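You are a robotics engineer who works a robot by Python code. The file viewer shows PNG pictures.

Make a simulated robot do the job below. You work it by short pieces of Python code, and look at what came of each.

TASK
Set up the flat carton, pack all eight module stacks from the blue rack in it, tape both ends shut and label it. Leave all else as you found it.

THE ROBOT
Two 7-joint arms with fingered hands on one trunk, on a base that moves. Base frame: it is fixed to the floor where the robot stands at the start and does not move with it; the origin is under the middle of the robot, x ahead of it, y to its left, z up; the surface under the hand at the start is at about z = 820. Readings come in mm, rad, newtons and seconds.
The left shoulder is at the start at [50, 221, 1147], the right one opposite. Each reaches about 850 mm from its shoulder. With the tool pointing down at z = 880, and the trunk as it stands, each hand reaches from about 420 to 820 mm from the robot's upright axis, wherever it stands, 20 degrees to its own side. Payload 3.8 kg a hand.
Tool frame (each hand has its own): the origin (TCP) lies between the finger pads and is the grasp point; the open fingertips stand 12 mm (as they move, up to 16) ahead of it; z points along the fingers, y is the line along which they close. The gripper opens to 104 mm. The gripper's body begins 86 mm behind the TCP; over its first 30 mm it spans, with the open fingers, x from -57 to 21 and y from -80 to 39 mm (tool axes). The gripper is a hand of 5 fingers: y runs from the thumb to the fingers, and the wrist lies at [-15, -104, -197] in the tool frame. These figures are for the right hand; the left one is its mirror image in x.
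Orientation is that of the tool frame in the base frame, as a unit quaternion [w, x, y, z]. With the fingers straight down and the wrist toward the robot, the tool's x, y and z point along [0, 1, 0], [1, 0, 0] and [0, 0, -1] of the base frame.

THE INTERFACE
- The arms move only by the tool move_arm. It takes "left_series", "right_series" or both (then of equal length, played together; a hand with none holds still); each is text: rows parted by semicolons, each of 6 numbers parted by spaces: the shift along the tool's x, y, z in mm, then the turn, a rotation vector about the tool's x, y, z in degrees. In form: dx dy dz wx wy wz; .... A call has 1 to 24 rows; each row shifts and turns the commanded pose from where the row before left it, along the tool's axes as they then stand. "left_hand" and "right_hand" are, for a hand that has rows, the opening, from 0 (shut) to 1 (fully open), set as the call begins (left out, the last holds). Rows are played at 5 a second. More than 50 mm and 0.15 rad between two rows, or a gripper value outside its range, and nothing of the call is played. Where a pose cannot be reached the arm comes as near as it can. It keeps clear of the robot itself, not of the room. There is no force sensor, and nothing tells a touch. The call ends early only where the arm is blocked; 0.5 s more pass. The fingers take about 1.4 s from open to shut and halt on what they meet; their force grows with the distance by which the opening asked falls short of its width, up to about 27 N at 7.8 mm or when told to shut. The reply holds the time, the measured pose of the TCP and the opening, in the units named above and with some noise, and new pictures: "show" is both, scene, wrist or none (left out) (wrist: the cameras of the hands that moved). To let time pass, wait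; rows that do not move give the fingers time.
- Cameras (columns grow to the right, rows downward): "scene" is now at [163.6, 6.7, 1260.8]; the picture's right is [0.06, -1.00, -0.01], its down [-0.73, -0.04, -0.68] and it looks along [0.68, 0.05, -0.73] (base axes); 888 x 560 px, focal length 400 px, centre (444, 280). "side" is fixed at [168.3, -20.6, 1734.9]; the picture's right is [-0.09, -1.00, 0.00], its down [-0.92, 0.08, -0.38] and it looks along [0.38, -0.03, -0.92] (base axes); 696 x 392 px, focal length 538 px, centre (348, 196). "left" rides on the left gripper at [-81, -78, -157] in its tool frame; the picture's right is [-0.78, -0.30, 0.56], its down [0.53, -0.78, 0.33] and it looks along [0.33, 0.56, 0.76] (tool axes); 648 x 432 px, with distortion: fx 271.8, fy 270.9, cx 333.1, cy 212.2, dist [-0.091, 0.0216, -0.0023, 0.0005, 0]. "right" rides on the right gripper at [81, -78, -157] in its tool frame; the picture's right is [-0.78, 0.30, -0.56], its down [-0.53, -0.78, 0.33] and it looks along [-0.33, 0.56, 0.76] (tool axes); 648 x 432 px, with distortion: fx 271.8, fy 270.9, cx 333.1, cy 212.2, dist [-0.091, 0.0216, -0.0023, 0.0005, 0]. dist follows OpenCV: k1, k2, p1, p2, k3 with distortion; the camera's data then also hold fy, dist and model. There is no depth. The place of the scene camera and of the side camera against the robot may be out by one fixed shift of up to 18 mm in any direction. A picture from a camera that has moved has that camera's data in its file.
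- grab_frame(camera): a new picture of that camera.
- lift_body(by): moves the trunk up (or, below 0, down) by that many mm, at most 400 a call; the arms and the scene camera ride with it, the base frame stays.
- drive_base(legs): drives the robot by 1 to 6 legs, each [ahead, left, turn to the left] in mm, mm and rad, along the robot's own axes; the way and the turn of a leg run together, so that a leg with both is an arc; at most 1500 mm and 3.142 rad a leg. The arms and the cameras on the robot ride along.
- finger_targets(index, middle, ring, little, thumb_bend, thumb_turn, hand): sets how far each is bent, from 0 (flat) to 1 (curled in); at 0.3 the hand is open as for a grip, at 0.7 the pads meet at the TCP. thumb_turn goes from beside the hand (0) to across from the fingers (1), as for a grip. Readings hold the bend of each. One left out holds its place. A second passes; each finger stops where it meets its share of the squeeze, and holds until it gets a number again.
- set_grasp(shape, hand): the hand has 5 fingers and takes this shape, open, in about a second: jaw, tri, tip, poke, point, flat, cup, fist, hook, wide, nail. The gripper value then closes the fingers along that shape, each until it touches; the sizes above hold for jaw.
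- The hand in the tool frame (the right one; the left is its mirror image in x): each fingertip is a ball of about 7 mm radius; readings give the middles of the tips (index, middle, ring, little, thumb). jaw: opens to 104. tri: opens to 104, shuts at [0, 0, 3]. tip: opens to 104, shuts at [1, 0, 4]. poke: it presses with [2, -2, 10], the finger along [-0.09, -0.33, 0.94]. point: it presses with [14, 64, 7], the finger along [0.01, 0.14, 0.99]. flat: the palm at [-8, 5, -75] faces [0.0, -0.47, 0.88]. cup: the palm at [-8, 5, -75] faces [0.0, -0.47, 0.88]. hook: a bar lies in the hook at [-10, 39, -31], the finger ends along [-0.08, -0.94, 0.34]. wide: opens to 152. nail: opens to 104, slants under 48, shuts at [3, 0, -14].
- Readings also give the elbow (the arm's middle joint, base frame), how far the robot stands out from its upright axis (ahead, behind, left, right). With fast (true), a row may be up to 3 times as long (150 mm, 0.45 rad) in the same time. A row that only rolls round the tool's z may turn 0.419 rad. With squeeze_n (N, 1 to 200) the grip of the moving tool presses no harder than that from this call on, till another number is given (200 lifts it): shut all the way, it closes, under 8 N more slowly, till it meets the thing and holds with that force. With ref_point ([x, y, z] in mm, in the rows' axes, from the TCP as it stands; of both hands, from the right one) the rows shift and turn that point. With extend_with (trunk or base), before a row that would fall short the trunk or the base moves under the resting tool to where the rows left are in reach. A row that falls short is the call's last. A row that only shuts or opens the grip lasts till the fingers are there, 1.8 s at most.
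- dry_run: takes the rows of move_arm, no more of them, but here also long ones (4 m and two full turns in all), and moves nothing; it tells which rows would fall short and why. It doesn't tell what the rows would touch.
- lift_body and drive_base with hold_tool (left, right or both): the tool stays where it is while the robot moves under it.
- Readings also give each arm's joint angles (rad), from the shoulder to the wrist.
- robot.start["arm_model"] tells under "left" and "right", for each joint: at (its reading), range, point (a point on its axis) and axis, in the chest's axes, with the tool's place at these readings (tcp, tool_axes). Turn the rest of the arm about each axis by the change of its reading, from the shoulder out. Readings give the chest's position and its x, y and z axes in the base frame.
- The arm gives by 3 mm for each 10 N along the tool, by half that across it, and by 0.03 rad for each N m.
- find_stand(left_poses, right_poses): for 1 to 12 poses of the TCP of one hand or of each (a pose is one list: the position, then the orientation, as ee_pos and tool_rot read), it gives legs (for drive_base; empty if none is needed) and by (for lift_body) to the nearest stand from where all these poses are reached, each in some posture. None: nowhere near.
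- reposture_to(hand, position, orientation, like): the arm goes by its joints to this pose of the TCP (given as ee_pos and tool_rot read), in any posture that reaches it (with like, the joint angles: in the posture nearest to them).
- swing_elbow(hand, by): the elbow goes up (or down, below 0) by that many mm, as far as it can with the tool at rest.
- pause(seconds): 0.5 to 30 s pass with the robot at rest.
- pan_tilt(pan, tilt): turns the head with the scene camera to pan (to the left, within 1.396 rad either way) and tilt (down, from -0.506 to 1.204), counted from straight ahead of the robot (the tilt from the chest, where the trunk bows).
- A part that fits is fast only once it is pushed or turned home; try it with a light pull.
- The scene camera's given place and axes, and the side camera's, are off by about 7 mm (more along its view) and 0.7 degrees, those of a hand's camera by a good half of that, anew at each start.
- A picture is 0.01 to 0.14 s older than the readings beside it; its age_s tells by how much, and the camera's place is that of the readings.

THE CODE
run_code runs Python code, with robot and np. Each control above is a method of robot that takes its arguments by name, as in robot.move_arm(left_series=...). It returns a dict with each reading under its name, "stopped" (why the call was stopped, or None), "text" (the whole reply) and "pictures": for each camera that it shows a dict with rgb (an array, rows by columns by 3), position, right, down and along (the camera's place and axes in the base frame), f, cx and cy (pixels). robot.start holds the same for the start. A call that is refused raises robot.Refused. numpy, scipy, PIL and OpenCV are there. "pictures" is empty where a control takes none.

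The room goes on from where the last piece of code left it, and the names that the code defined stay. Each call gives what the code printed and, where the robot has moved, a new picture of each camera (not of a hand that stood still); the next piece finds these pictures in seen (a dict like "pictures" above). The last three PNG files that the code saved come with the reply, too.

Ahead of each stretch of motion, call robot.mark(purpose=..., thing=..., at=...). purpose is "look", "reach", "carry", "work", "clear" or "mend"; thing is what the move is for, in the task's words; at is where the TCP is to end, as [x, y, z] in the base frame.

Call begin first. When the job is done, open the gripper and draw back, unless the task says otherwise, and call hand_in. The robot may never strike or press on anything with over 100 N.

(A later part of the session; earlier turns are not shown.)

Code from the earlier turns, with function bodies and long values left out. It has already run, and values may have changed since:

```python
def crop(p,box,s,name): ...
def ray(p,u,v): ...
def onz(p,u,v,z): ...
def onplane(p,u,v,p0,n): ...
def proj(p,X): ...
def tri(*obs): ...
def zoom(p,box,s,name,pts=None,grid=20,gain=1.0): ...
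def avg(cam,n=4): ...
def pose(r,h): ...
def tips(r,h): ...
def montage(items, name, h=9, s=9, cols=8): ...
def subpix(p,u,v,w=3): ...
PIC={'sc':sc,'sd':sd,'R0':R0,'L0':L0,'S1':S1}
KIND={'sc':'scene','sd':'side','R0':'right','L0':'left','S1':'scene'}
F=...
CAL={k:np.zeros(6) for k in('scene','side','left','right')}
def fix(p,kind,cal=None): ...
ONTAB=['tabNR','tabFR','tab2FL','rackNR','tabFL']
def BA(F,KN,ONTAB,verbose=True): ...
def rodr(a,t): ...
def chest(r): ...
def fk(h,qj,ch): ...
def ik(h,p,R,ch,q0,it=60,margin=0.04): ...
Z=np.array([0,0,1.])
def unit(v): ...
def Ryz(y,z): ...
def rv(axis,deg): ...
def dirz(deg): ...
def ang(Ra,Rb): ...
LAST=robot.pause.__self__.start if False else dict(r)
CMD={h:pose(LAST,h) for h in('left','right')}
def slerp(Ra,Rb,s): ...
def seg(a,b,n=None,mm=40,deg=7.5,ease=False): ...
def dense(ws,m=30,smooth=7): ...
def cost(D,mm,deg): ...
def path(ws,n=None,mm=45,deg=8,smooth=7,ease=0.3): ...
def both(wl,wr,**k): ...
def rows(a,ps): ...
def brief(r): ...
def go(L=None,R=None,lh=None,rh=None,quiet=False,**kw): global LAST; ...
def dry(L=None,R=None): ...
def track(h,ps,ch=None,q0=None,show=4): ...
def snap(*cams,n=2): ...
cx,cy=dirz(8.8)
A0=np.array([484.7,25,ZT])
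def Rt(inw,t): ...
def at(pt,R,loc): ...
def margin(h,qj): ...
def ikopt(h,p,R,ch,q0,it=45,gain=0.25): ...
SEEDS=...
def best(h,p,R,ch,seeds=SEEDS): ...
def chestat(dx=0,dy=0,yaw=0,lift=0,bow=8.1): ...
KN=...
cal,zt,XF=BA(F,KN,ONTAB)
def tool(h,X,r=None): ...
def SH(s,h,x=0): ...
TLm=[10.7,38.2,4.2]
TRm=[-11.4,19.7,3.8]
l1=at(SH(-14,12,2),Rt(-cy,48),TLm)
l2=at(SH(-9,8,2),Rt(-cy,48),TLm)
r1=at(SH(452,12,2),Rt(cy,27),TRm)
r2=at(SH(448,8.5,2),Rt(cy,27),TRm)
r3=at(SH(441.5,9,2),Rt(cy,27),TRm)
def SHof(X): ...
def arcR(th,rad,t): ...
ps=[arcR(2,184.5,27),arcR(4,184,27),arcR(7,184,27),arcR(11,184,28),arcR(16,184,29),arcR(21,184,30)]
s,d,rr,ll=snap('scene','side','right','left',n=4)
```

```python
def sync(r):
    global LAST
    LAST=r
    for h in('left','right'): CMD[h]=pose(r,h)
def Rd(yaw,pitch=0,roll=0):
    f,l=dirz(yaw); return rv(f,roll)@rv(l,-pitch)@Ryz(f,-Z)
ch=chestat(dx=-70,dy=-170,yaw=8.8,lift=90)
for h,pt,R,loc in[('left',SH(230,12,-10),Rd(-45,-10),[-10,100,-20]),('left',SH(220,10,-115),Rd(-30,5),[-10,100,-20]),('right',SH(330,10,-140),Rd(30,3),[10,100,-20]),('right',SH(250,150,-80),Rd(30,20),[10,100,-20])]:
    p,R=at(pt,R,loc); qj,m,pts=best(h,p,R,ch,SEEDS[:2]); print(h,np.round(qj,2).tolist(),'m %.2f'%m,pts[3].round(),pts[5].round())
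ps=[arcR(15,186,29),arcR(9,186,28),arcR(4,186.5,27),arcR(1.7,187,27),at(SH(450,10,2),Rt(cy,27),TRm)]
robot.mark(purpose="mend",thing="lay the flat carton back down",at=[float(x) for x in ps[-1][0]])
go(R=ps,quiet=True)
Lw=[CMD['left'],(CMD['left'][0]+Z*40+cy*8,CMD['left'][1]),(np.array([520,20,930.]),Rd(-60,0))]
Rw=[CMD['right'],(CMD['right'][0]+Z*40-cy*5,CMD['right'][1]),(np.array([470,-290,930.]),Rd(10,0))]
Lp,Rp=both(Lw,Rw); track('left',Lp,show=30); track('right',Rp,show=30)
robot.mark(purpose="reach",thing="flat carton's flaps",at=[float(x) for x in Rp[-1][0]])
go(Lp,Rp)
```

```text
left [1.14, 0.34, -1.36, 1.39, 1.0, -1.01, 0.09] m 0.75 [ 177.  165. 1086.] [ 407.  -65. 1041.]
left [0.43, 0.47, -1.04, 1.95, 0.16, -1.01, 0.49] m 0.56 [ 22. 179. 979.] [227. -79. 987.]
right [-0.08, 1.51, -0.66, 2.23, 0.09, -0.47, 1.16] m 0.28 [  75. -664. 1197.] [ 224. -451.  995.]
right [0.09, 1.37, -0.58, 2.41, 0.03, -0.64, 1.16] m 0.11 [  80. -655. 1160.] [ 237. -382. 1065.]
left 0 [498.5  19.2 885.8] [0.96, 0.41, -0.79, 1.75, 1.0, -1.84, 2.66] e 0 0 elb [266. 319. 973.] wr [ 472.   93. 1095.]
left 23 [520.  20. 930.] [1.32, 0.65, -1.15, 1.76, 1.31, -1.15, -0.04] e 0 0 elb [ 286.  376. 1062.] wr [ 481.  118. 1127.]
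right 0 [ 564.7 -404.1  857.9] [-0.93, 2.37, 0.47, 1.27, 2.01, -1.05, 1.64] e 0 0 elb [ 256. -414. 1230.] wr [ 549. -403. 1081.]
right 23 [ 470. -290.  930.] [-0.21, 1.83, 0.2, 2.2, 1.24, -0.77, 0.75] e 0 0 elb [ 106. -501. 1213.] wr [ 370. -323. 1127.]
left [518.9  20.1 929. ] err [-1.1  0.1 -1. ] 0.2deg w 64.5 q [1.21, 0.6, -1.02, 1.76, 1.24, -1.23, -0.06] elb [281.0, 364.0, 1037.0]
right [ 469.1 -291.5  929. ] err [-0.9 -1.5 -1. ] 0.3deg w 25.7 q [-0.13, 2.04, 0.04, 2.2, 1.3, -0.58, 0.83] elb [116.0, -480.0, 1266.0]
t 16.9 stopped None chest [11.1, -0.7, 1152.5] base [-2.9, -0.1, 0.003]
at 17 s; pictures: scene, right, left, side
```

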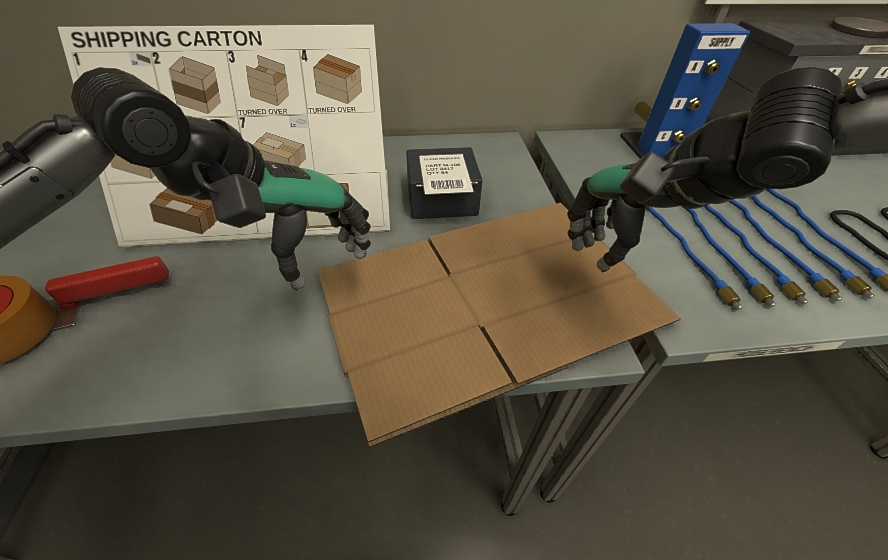

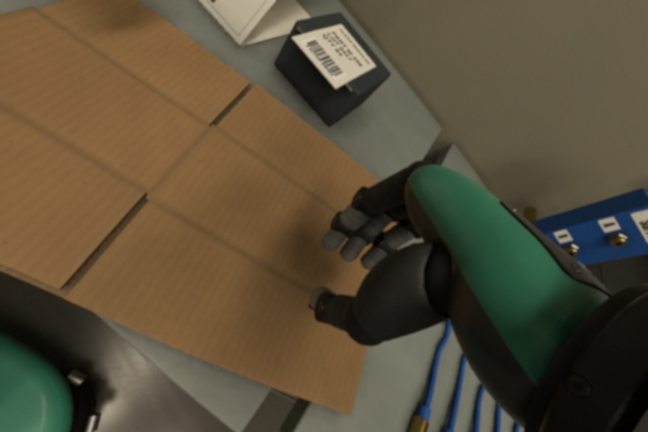

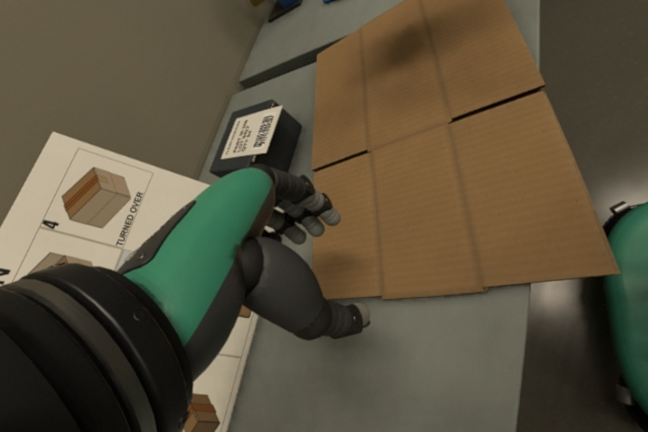

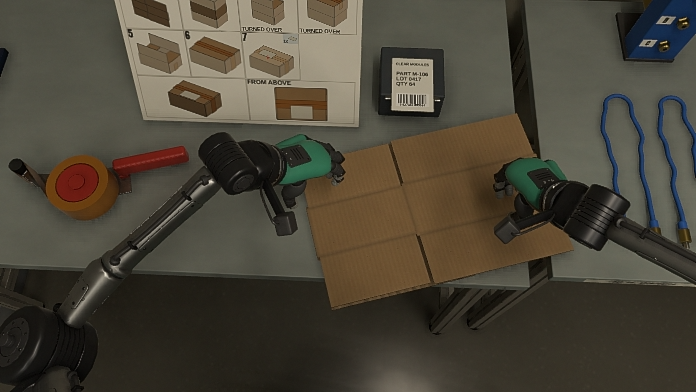

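```python
robot.mark(purpose="reach",thing="flat carton's flaps",at=[330.,-390.,1000.])
r=robot.drive_base(legs=[[-125,-150,0.1]]); print(r['stopped'],r['robot x, y, heading'])
r=robot.lift_body(by=80,hold_tool='both'); print(r['stopped'])
r=robot.set_grasp(shape='flat',hand='left'); r=robot.set_grasp(shape='flat',hand='right')
r=robot.pan_tilt(pan=-0.1,tilt=0.72)
sync(r); print(r['text'])
```

```text
None [-115.4, -156.9, 0.102]
None
time_s: 24.2
left_ee_pos: [397.8, -81.6, 928.5]
left_tool_rot: [0.0, 0.952, 0.307, -0.001]
left_width: 95.9
left_shape: flat
left_bend: [0.01, 0.0, 0.0, 0.0, 0.32, 0.0]
left_fingertips: [[-11.6, 95.8, -23.8], [11.0, 106.2, -19.2], [32.4, 97.3, -24.5], [55.2, 76.0, -36.7], [-40.6, 56.5, -46.9]]
left_joint angles: [1.049, 0.565, -1.103, 1.6, 1.196, -1.061, -0.182]
left_elbow: [98.5, 223.7, 1096.3]
right_ee_pos: [379.7, -395.2, 930.2]
right_tool_rot: [-0.003, 0.604, 0.797, 0.0]
right_width: 96.2
right_shape: flat
right_bend: [0.01, 0.0, 0.0, 0.02, 0.7, 0.0]
right_fingertips: [[11.5, 95.9, -24.4], [-11.3, 106.4, -19.0], [-33.2, 97.6, -24.5], [-55.4, 73.2, -33.1], [41.6, 56.2, -47.9]]
right_joint angles: [-0.689, 2.061, 0.272, 2.058, 0.944, -0.475, 1.108]
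right_elbow: [78.2, -612.4, 1316.6]
trunk travel left (down, up): [-304.0, 152.0]
robot x, y, heading: [-115.4, -156.8, 0.102]
stands out: [615.0, 392.0, 433.0, 554.0]
chest position: [-128.7, -154.5, 1235.1]
chest axes: [[0.993, 0.1005, -0.062], [-0.1007, 0.9949, 0.0], [0.0617, 0.0062, 0.9981]]
head pan, tilt: [-0.098, 0.721]
at 24 s; pictures: scene, right, left, side
```

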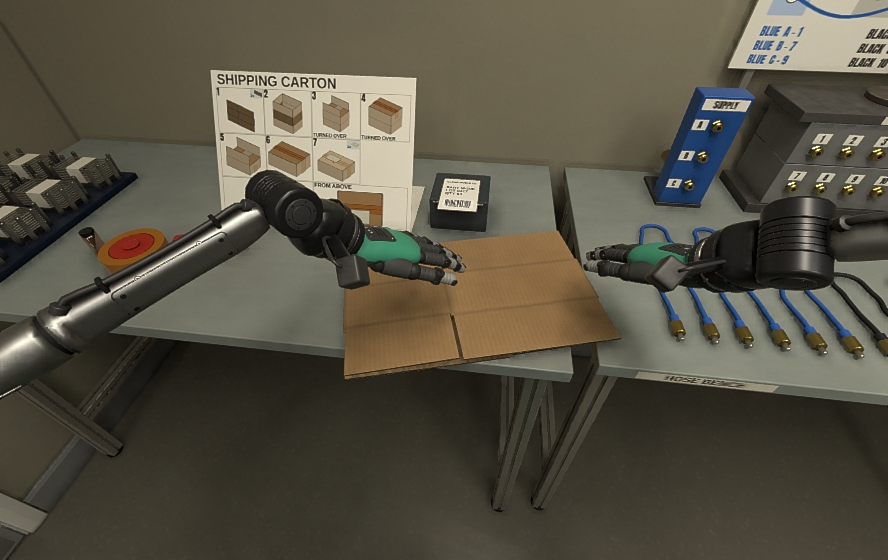

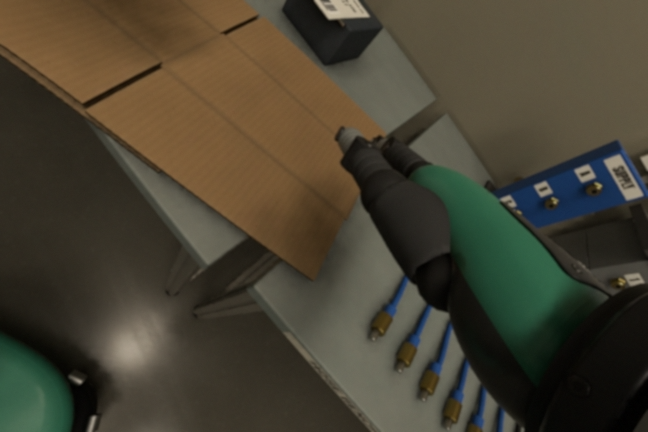

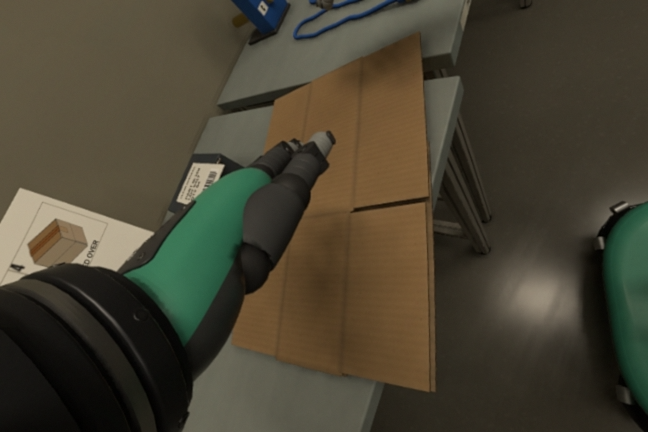

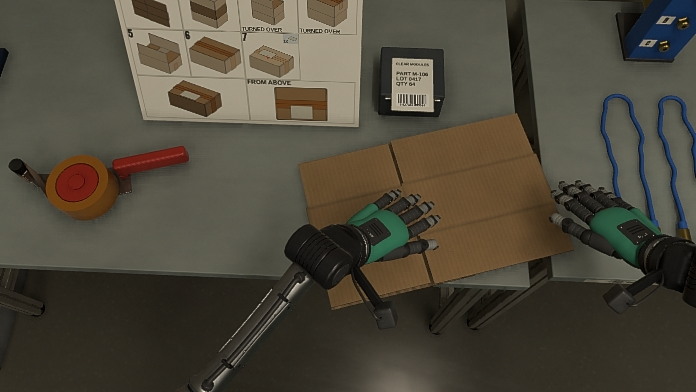

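```python
for nm,c in(('S3','scene'),('D3','side'),('R3','right'),('L3','left')): PIC[nm]=avg(c,4); KIND[nm]=c
Q={c:fix(PIC[c],KIND[c]) for c in PIC}
T=np.vstack([tips(LAST,'left'),tips(LAST,'right')]); T3=T.copy()
FP=np.array([v for k,v in XF.items() if k[0]!='c'])
zoom(PIC['S3'],(400,160,660,390),5,'a.png',pts=proj(Q['S3'],np.vstack([T,FP])),gain=1.5,grid=10)
zoom(PIC['R3'],(60,0,400,300),4,'b.png',pts=proj(Q['R3'],np.vstack([T,FP])),gain=1.5)
zoom(PIC['L3'],(280,10,520,260),5,'c.png',pts=proj(Q['L3'],np.vstack([T,FP])),gain=1.5,grid=10)
```

```text
at 24 s; pictures: a.png, b.png, c.png
```

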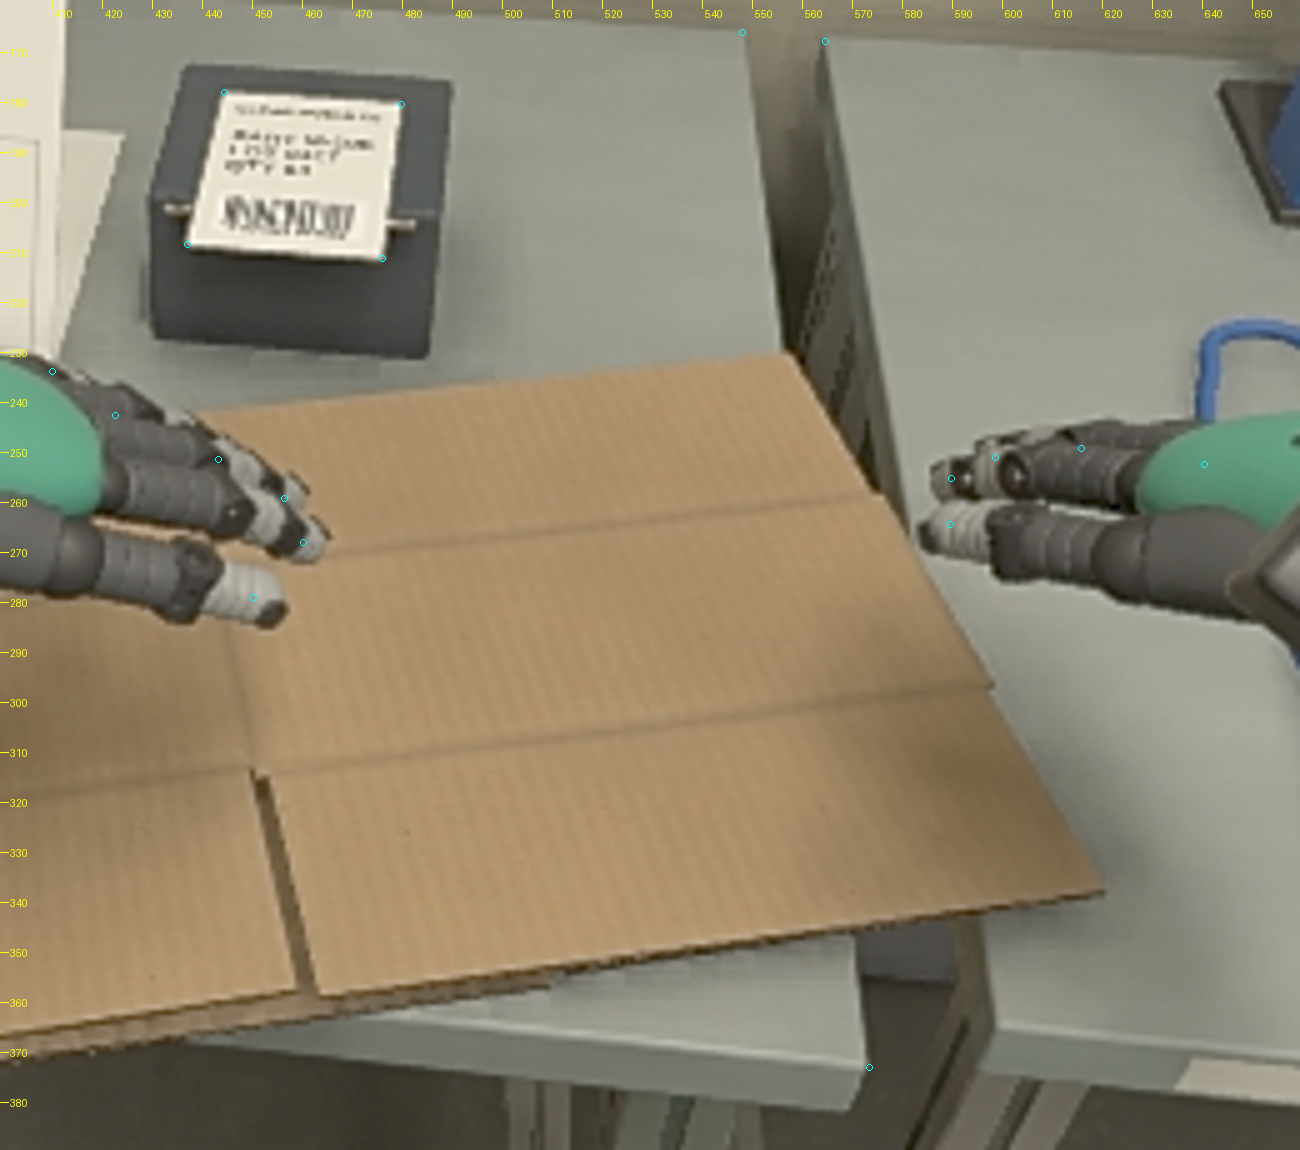

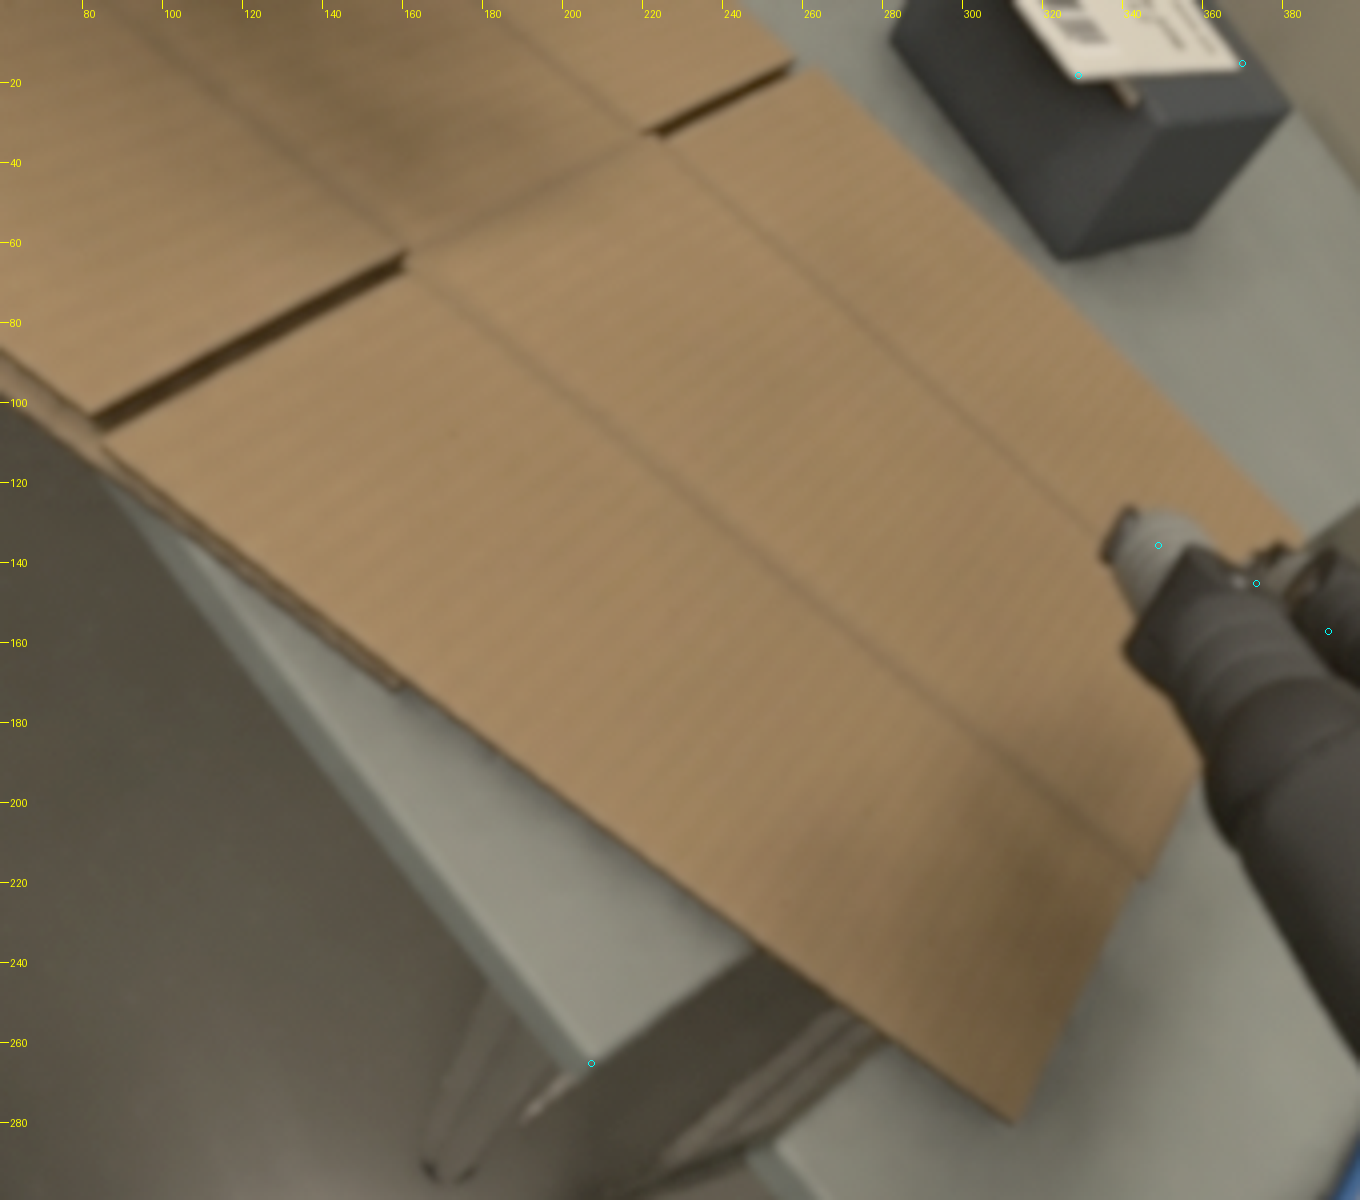

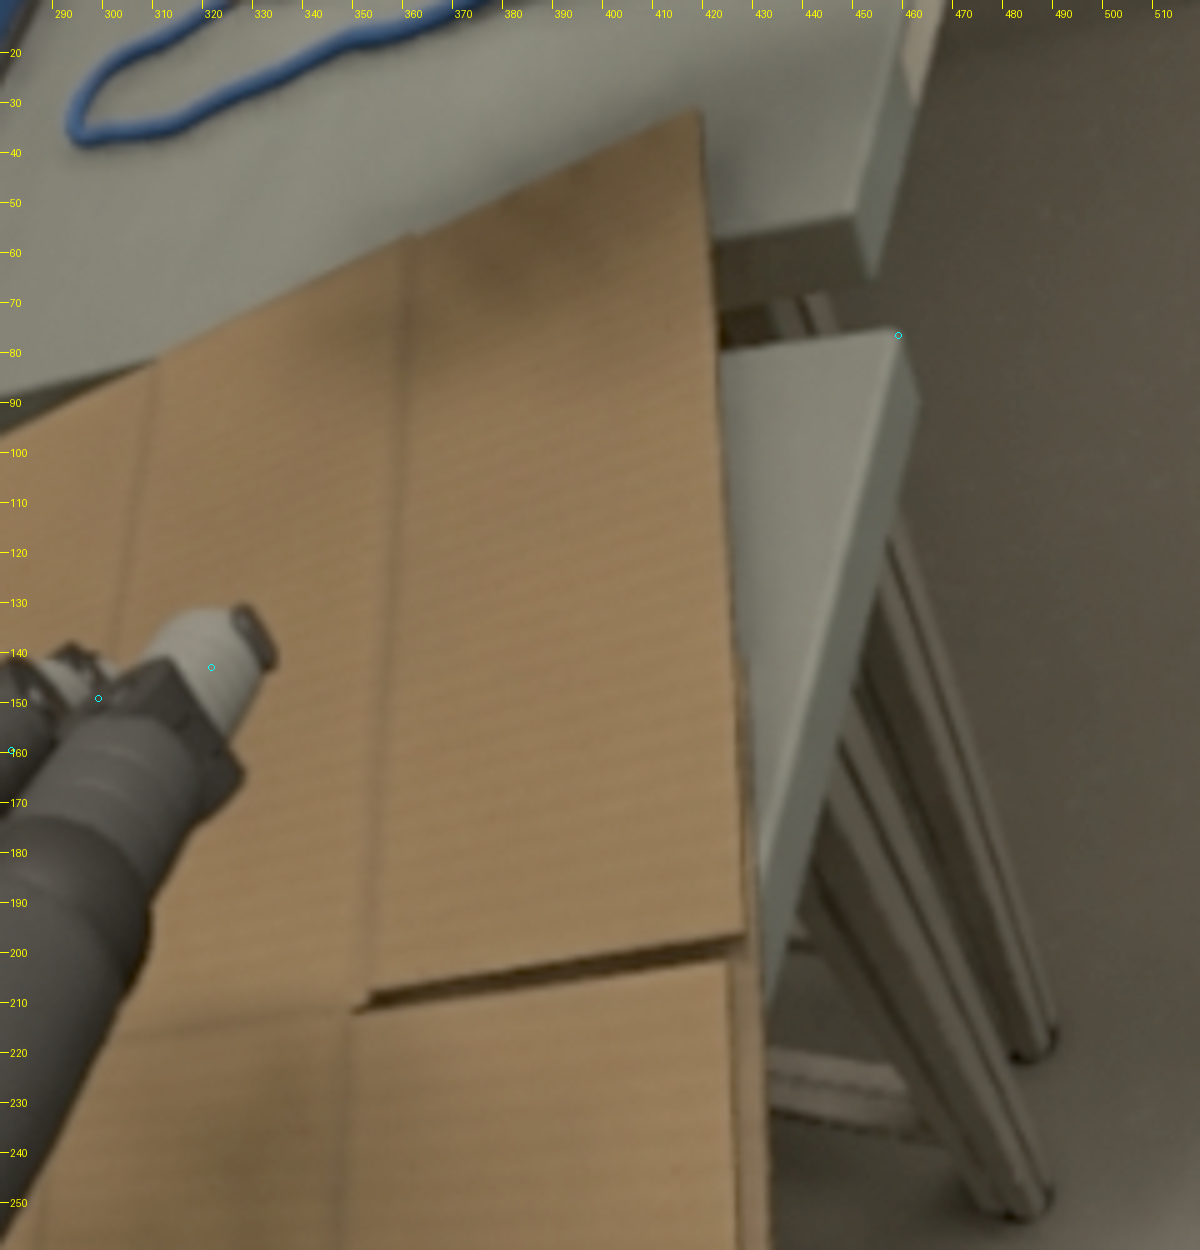

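```python
F['tabNR'].update(S3=(572.7,372),R3=(207,264.7),L3=(459,75.3))
F['labBR'].update(S3=(476.3,211.3),R3=(328.5,19.3)); F['labTR'].update(S3=(479.7,180),R3=(370,16)); F['labTL'].update(S3=(444,177.7)); F['labBL'].update(S3=(437,208.7))
F['tab2NL']={'S3':(598.7,364),'R3':(252.5,284.5),'L3':(449.5,52)}; ONTAB.append('tab2NL')
F['n1']={'S3':(620.3,337.2),'R3':(313,279.3),'L3':(419,31.3),'D3':subpix(PIC['D3'],573.5,249)}
F['n2']={'S3':(463,358.7),'R3':(84.5,109),'L3':(428.3,195.5),'D3':(434.5,282)}
F['n3']={'S3':(458.7,357),'R3':(81.3,103.5),'L3':(425.3,201)}
F['n4']={'S3':(509.3,356.5),'R3':(159,171.5),'L3':(428.5,141.5)}
F['n5']={'S3':(449.7,313),'R3':(161,61.5),'L3':(349.7,212),'D3':(416.5,232.5)}
KN+=[('S3',T3[4],(450.3,278)),('S3',T3[0],(461,267.5)),('S3',T3[9],(589.7,265)),('S3',T3[5],(590,255.5))]
cal,zt,XF=BA(F,KN,ONTAB); CAL.update(cal); Q={c:fix(PIC[c],KIND[c]) for c in PIC}
for k in('n1','n2','n3','n4','n5','tab2NL','tabNR'): print(k,XF[k],SHof(XF[k]))
```

```text
{'scene': [6.68, 0.67, 5.75, 0.45, -0.46, 0.5], 'side': [1.28, 0.81, -5.39, -0.02, -0.22, -0.22], 'left': [-3.22, 1.03, -6.55, 0.32, -0.01, -0.29], 'right': [0.94, -1.88, 9.72, 0.15, -0.15, 0.36], 'shift': [4.24, 11.53, -3.6]} 819.5645600401889
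[('cFL', 'L2', [0.2, 2.2]), ('n1', 'D3', [-0.4, -1.2]), ('tip', 'sc', [-1.4, 2.9]), ('tip', 'L0', [-0.5, -5.4]), ('tip', 'L0', [-0.3, -5.1]), ('tip', 'L0', [-0.9, -3.7]), ('tip', 'S1', [1.6, -0.3]), ('tip', 'S1', [1.7, -0.3]), ('tip', 'S1', [1.6, -0.3]), ('tip', 'S2', [-0.9, -1.2]), ('tip', 'S2', [-1.4, -1.0])]
n1 [ 410.5 -421.4  834.3] [[ 429.8   15.8 -141.6]]
n2 [ 371.5 -171.9  832.8] [[ 177.2   14.3 -142. ]]
n3 [ 373.4 -165.8  832.5] [[ 171.5   14.  -139.2]]
n4 [ 383.6 -245.1  820.9] [[ 251.5    2.4 -141.2]]
n5 [ 462.5 -152.   832.9] [[171.5  14.4 -49.1]]
tab2NL [ 369.9 -380.2  819.9] [[ 382.9    1.4 -175.5]]
tabNR [ 355.1 -337.   819.3] [[ 337.9    0.8 -183.5]]
at 24 s; pictures: none, as the robot has not moved
```

```python
FLm=[11,106.2,-19.2]; FRm=[-11.2,106.3,-19.1]
lA=at(SH(272,45,-12),Rd(-54,-10),FLm); lB=at(SH(275,15.5,-12),Rd(-54,-10),FLm)
rA=at(SH(369,45,-172),Rd(15,-8),FRm); rB=at(SH(369,12,-160),Rd(15,-8),FRm)
Lp,Rp=both([CMD['left'],lA,lB],[CMD['right'],rA,rB],mm=30,smooth=4); track('left',Lp,show=30); track('right',Rp,show=30)
robot.mark(purpose="reach",thing="lip of the carton's top flap",at=[float(x) for x in rB[0]])
go(Lp,Rp)
print(SHof(tips(LAST,'left')),SHof(tips(LAST,'right')),LAST['left_bend'],LAST['right_bend'])
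s,d,rr,ll=snap('scene','side','right','left')
zoom(s,(420,240,680,400),5,'a.png',gain=1.5,grid=10)
```

```text
left 0 [404.2 -93.7 919. ] [1.06, 0.5, -1.13, 1.53, 1.18, -1.07, -0.18] e 0 0 elb [ 109.  209. 1098.] wr [ 359.   -4. 1119.]
left 6 [ 442.6 -167.8  833.5] [1.12, 0.05, -1.24, 0.9, 1.13, -1.01, -0.3] e 0 0 elb [ 148.   84. 1097.] wr [ 414. -103. 1046.]
right 0 [ 363.1 -393.5  920. ] [-0.7, 2.03, 0.26, 2.09, 0.9, -0.5, 1.14] e 0 0 elb [  74. -615. 1313.] wr [ 271. -436. 1120.]
right 6 [ 275.9 -381.2  826.4] [-1.03, 2.01, 0.33, 2.18, 0.5, -0.61, 1.46] e 0 0 elb [  89. -617. 1269.] wr [ 206. -416. 1036.]
left [ 442.6 -167.2  835.8] err [0.  0.6 2.3] 0.5deg w 95.9 q [1.1, 0.06, -1.22, 0.91, 1.11, -1.01, -0.3] elb [147.0, 84.0, 1097.0]
right [ 275.9 -382.4  825.5] err [ 0.  -1.2 -0.9] 0.3deg w 96.2 q [-1.06, 2.0, 0.35, 2.18, 0.5, -0.61, 1.45] elb [86.0, -620.0, 1269.0]
t 26.1 stopped None chest [-129.7, -154.3, 1235.2] base [-115.4, -156.8, 0.102]
[[276.4  24.9 -36.5]
 [275.   20.3 -11.6]
 [257.8  25.3   3.4]
 [230.5  40.9  15.1]
 [258.5  54.2 -78.2]] [[ 348.3   18.1 -172.2]
 [ 369.9   11.4 -160.1]
 [ 392.5   18.1 -165.6]
 [ 415.    29.7 -186.6]
 [ 322.3   46.7 -211.5]] [0.01, 0.0, 0.0, 0.0, 0.32, 0.0] [0.0, 0.0, 0.0, 0.02, 0.7, 0.0]
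at 26 s; pictures: scene, right, left, side, a.png
```

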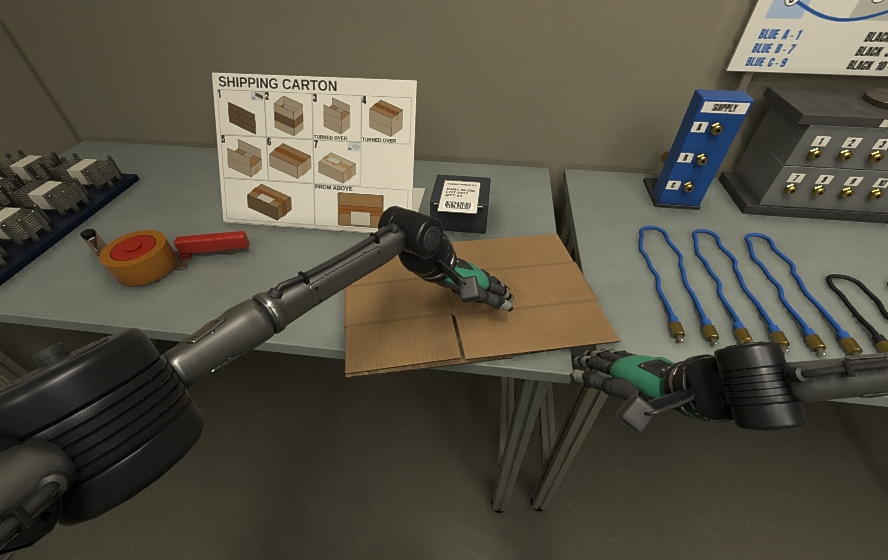

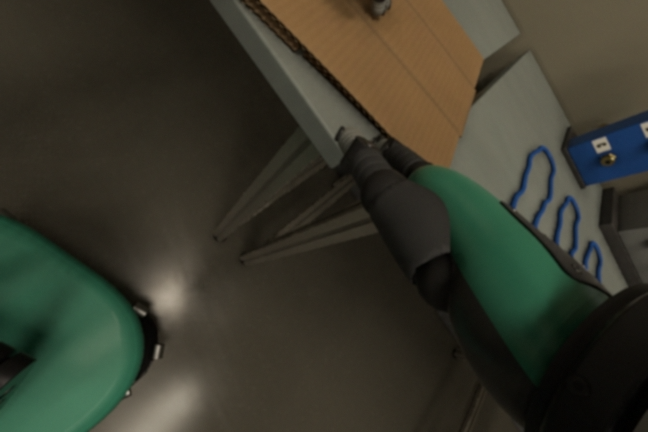

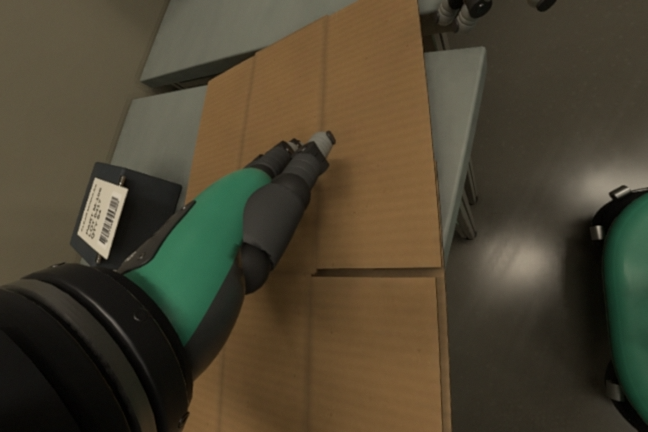

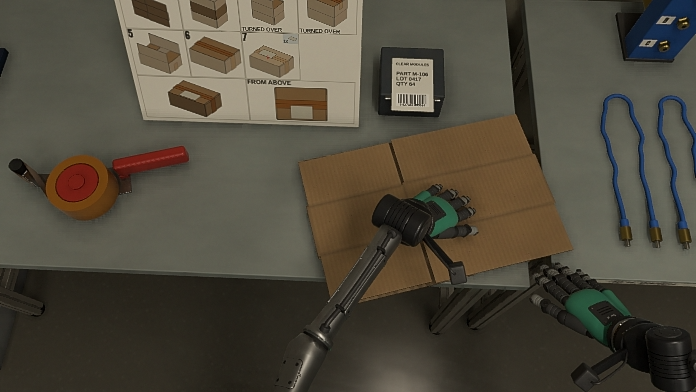

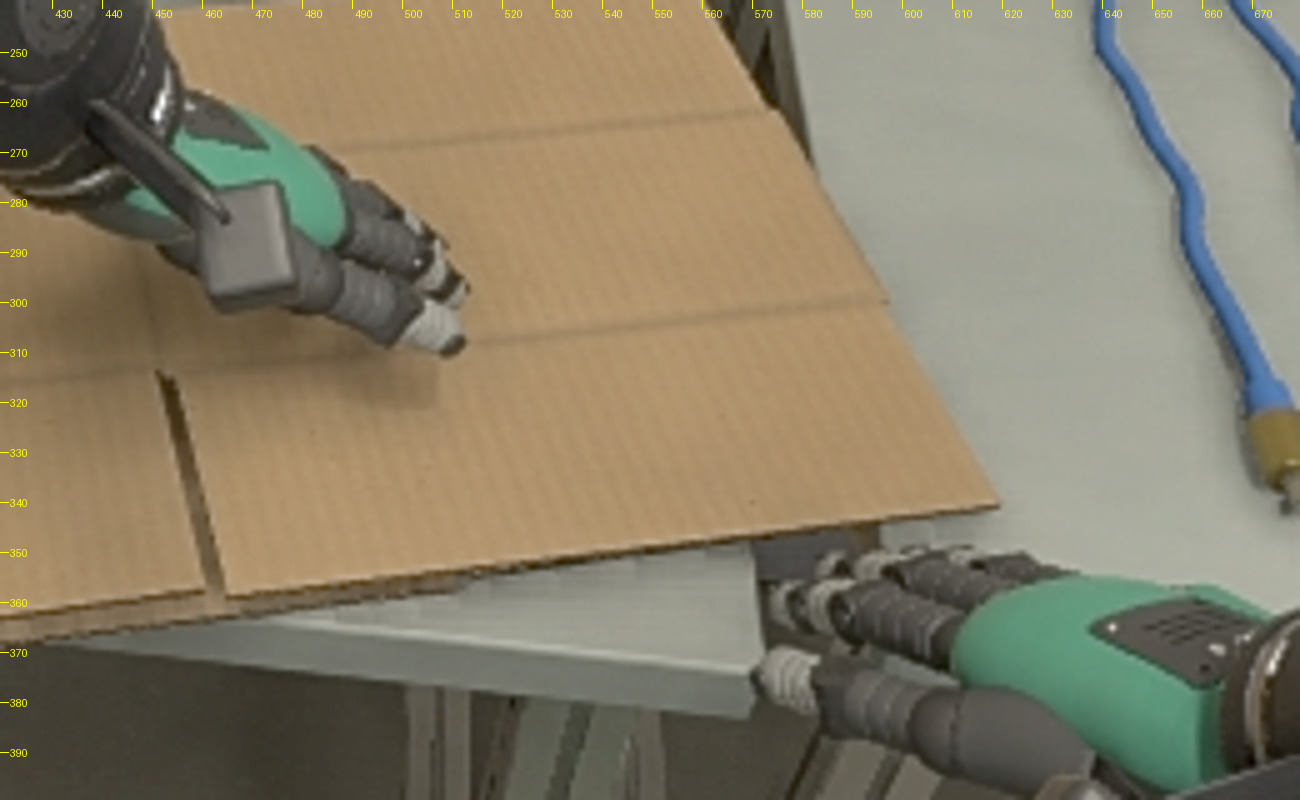

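```python
s,d,rr,ll=snap('scene','side','right','left',n=4)
zoom(rr,(230,0,470,190),5.5,'a.png',gain=1.6,grid=10,pts=proj(rr,tips(LAST,'right')))
zoom(ll,(380,0,520,290),4,'b.png',gain=1.6,grid=10,pts=proj(ll,tips(LAST,'right')))
u=subpix(d,572,250); print(u)
X,e=tri((s,619.3,340.3),(d,)+u); print(X,e,SHof(X))
X,e=tri((s,464.3,358.5),(ll,442.5,267.5)); print(X,e,SHof(X))
```

```text
(572.9155883789062, 249.34439086914062)
[ 411.9 -423.3  827.5] [0.3, 0.3] [[ 431.9    9.  -140.5]]
[ 371.5 -172.7  835.9] [0.1, 0.1] [[ 178.1   17.4 -142.1]]
at 26 s; pictures: a.png, b.png
```

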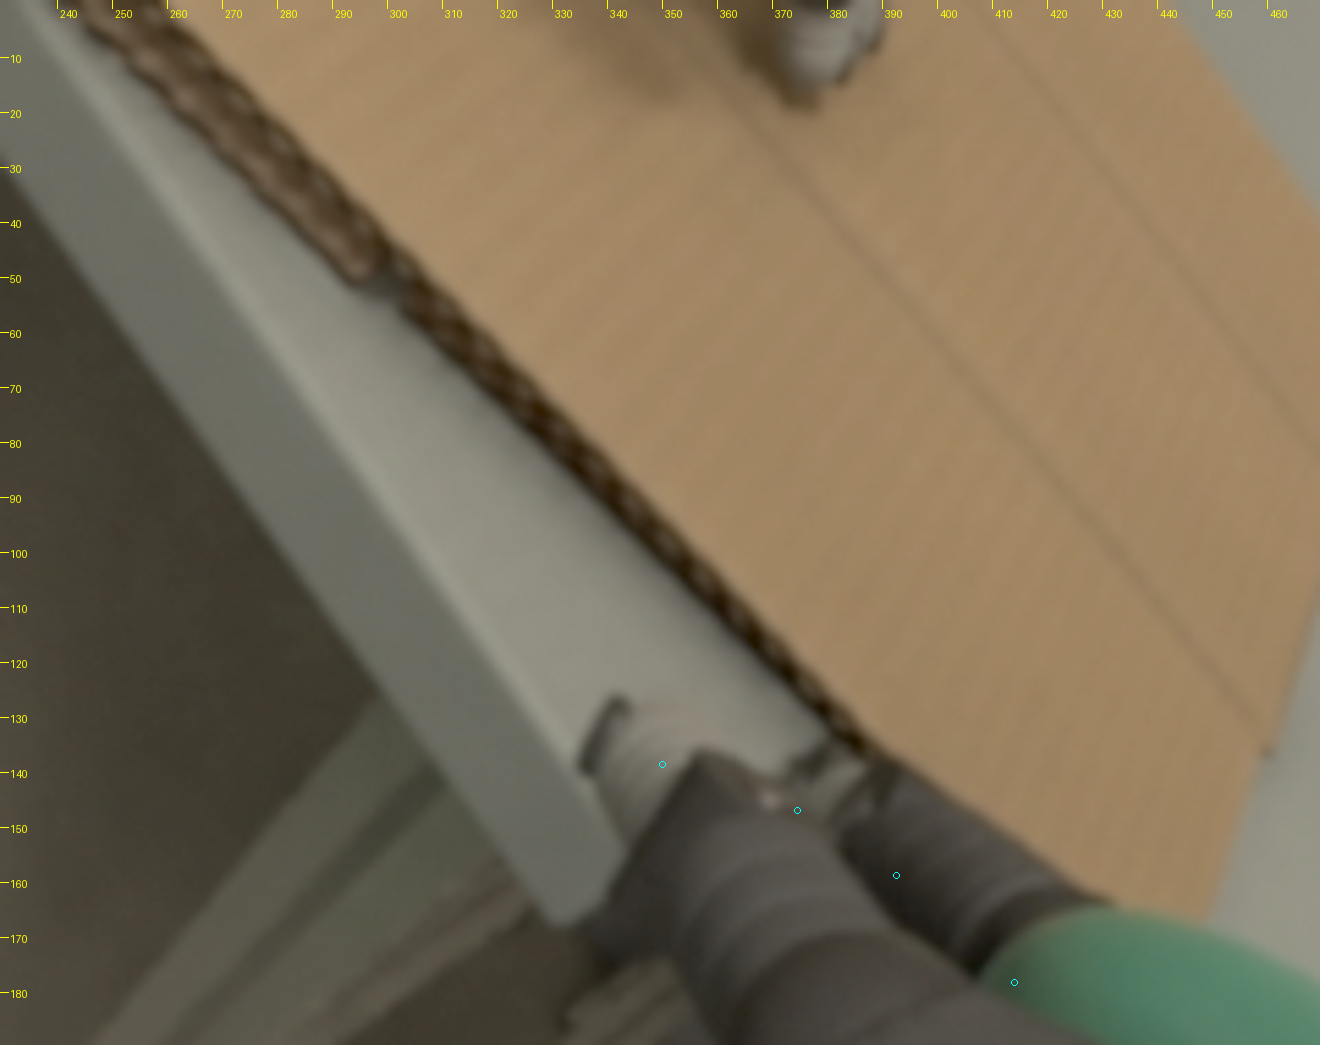

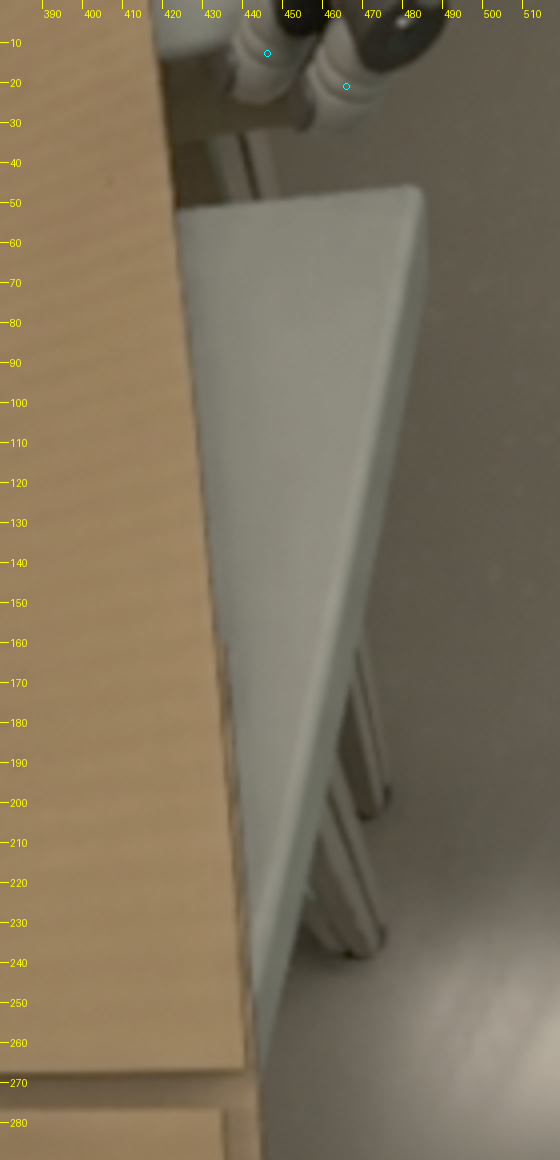

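```python
def SZ(s,z,x): return SH(s,z-A0[2],x)
hk=[(-153,823,-8),(-147,822,-8),(-146,826,-5),(-144.6,831,0),(-142,839,8),(-138.5,846,14)]
ps=[at(SZ(368,z,x),Rd(15,p),FRm) for x,z,p in hk]
track('right',ps,show=30)
robot.mark(purpose="work",thing="lift the carton's top flap",at=[float(x) for x in ps[-1][0]])
go(R=ps)
print(SHof(tips(LAST,'left')),SHof(tips(LAST,'right')),LAST['left_bend'],LAST['right_bend'])
s,d,rr,ll=snap('scene','side','right','left')
zoom(s,(420,240,680,400),5,'a.png',gain=1.5,grid=10)
zoom(rr,(200,0,470,220),4.5,'b.png',gain=1.6,grid=10)
```

```text
right 0 [ 282.7 -379.2  818.9] [-1.08, 2.05, 0.37, 2.14, 0.49, -0.59, 1.5] e 0 0 elb [  99. -609. 1267.] wr [ 213. -413. 1029.]
right 5 [ 306.1 -374.5  801.8] [-1.11, 2.43, 0.04, 2.13, -0.48, -0.88, 2.65] e 9 2 elb [ 166. -538. 1292.] wr [ 172. -431.  981.]
left [ 443.  -168.3  836. ] err [ 0.4 -0.5  2.5] 0.7deg w 95.9 q [1.11, 0.07, -1.22, 0.94, 1.1, -1.02, -0.29] elb [146.0, 87.0, 1091.0]
right [ 306.6 -375.1  801.4] err [ 0.5 -0.6 -0.4] 0.5deg w 96.2 q [-1.15, 2.56, -0.0, 2.13, -0.48, -1.0, 2.78] elb [188.0, -504.0, 1288.0]
t 28.1 stopped None chest [-127.5, -155.5, 1231.2] base [-115.4, -156.8, 0.102]
[[277.4  25.4 -36. ]
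 [275.3  20.3 -11.4]
 [258.7  26.1   3.8]
 [231.3  41.7  15.3]
 [259.6  54.4 -78. ]] [[ 347.8   30.4 -152. ]
 [ 369.3   28.6 -138. ]
 [ 392.1   30.7 -145.7]
 [ 414.7   32.5 -169.5]
 [ 322.5   43.4 -199.2]] [0.01, 0.0, 0.0, 0.0, 0.32, 0.0] [0.0, 0.0, 0.0, 0.03, 0.7, 0.0]
at 28 s; pictures: scene, right, side, a.png, b.png
```

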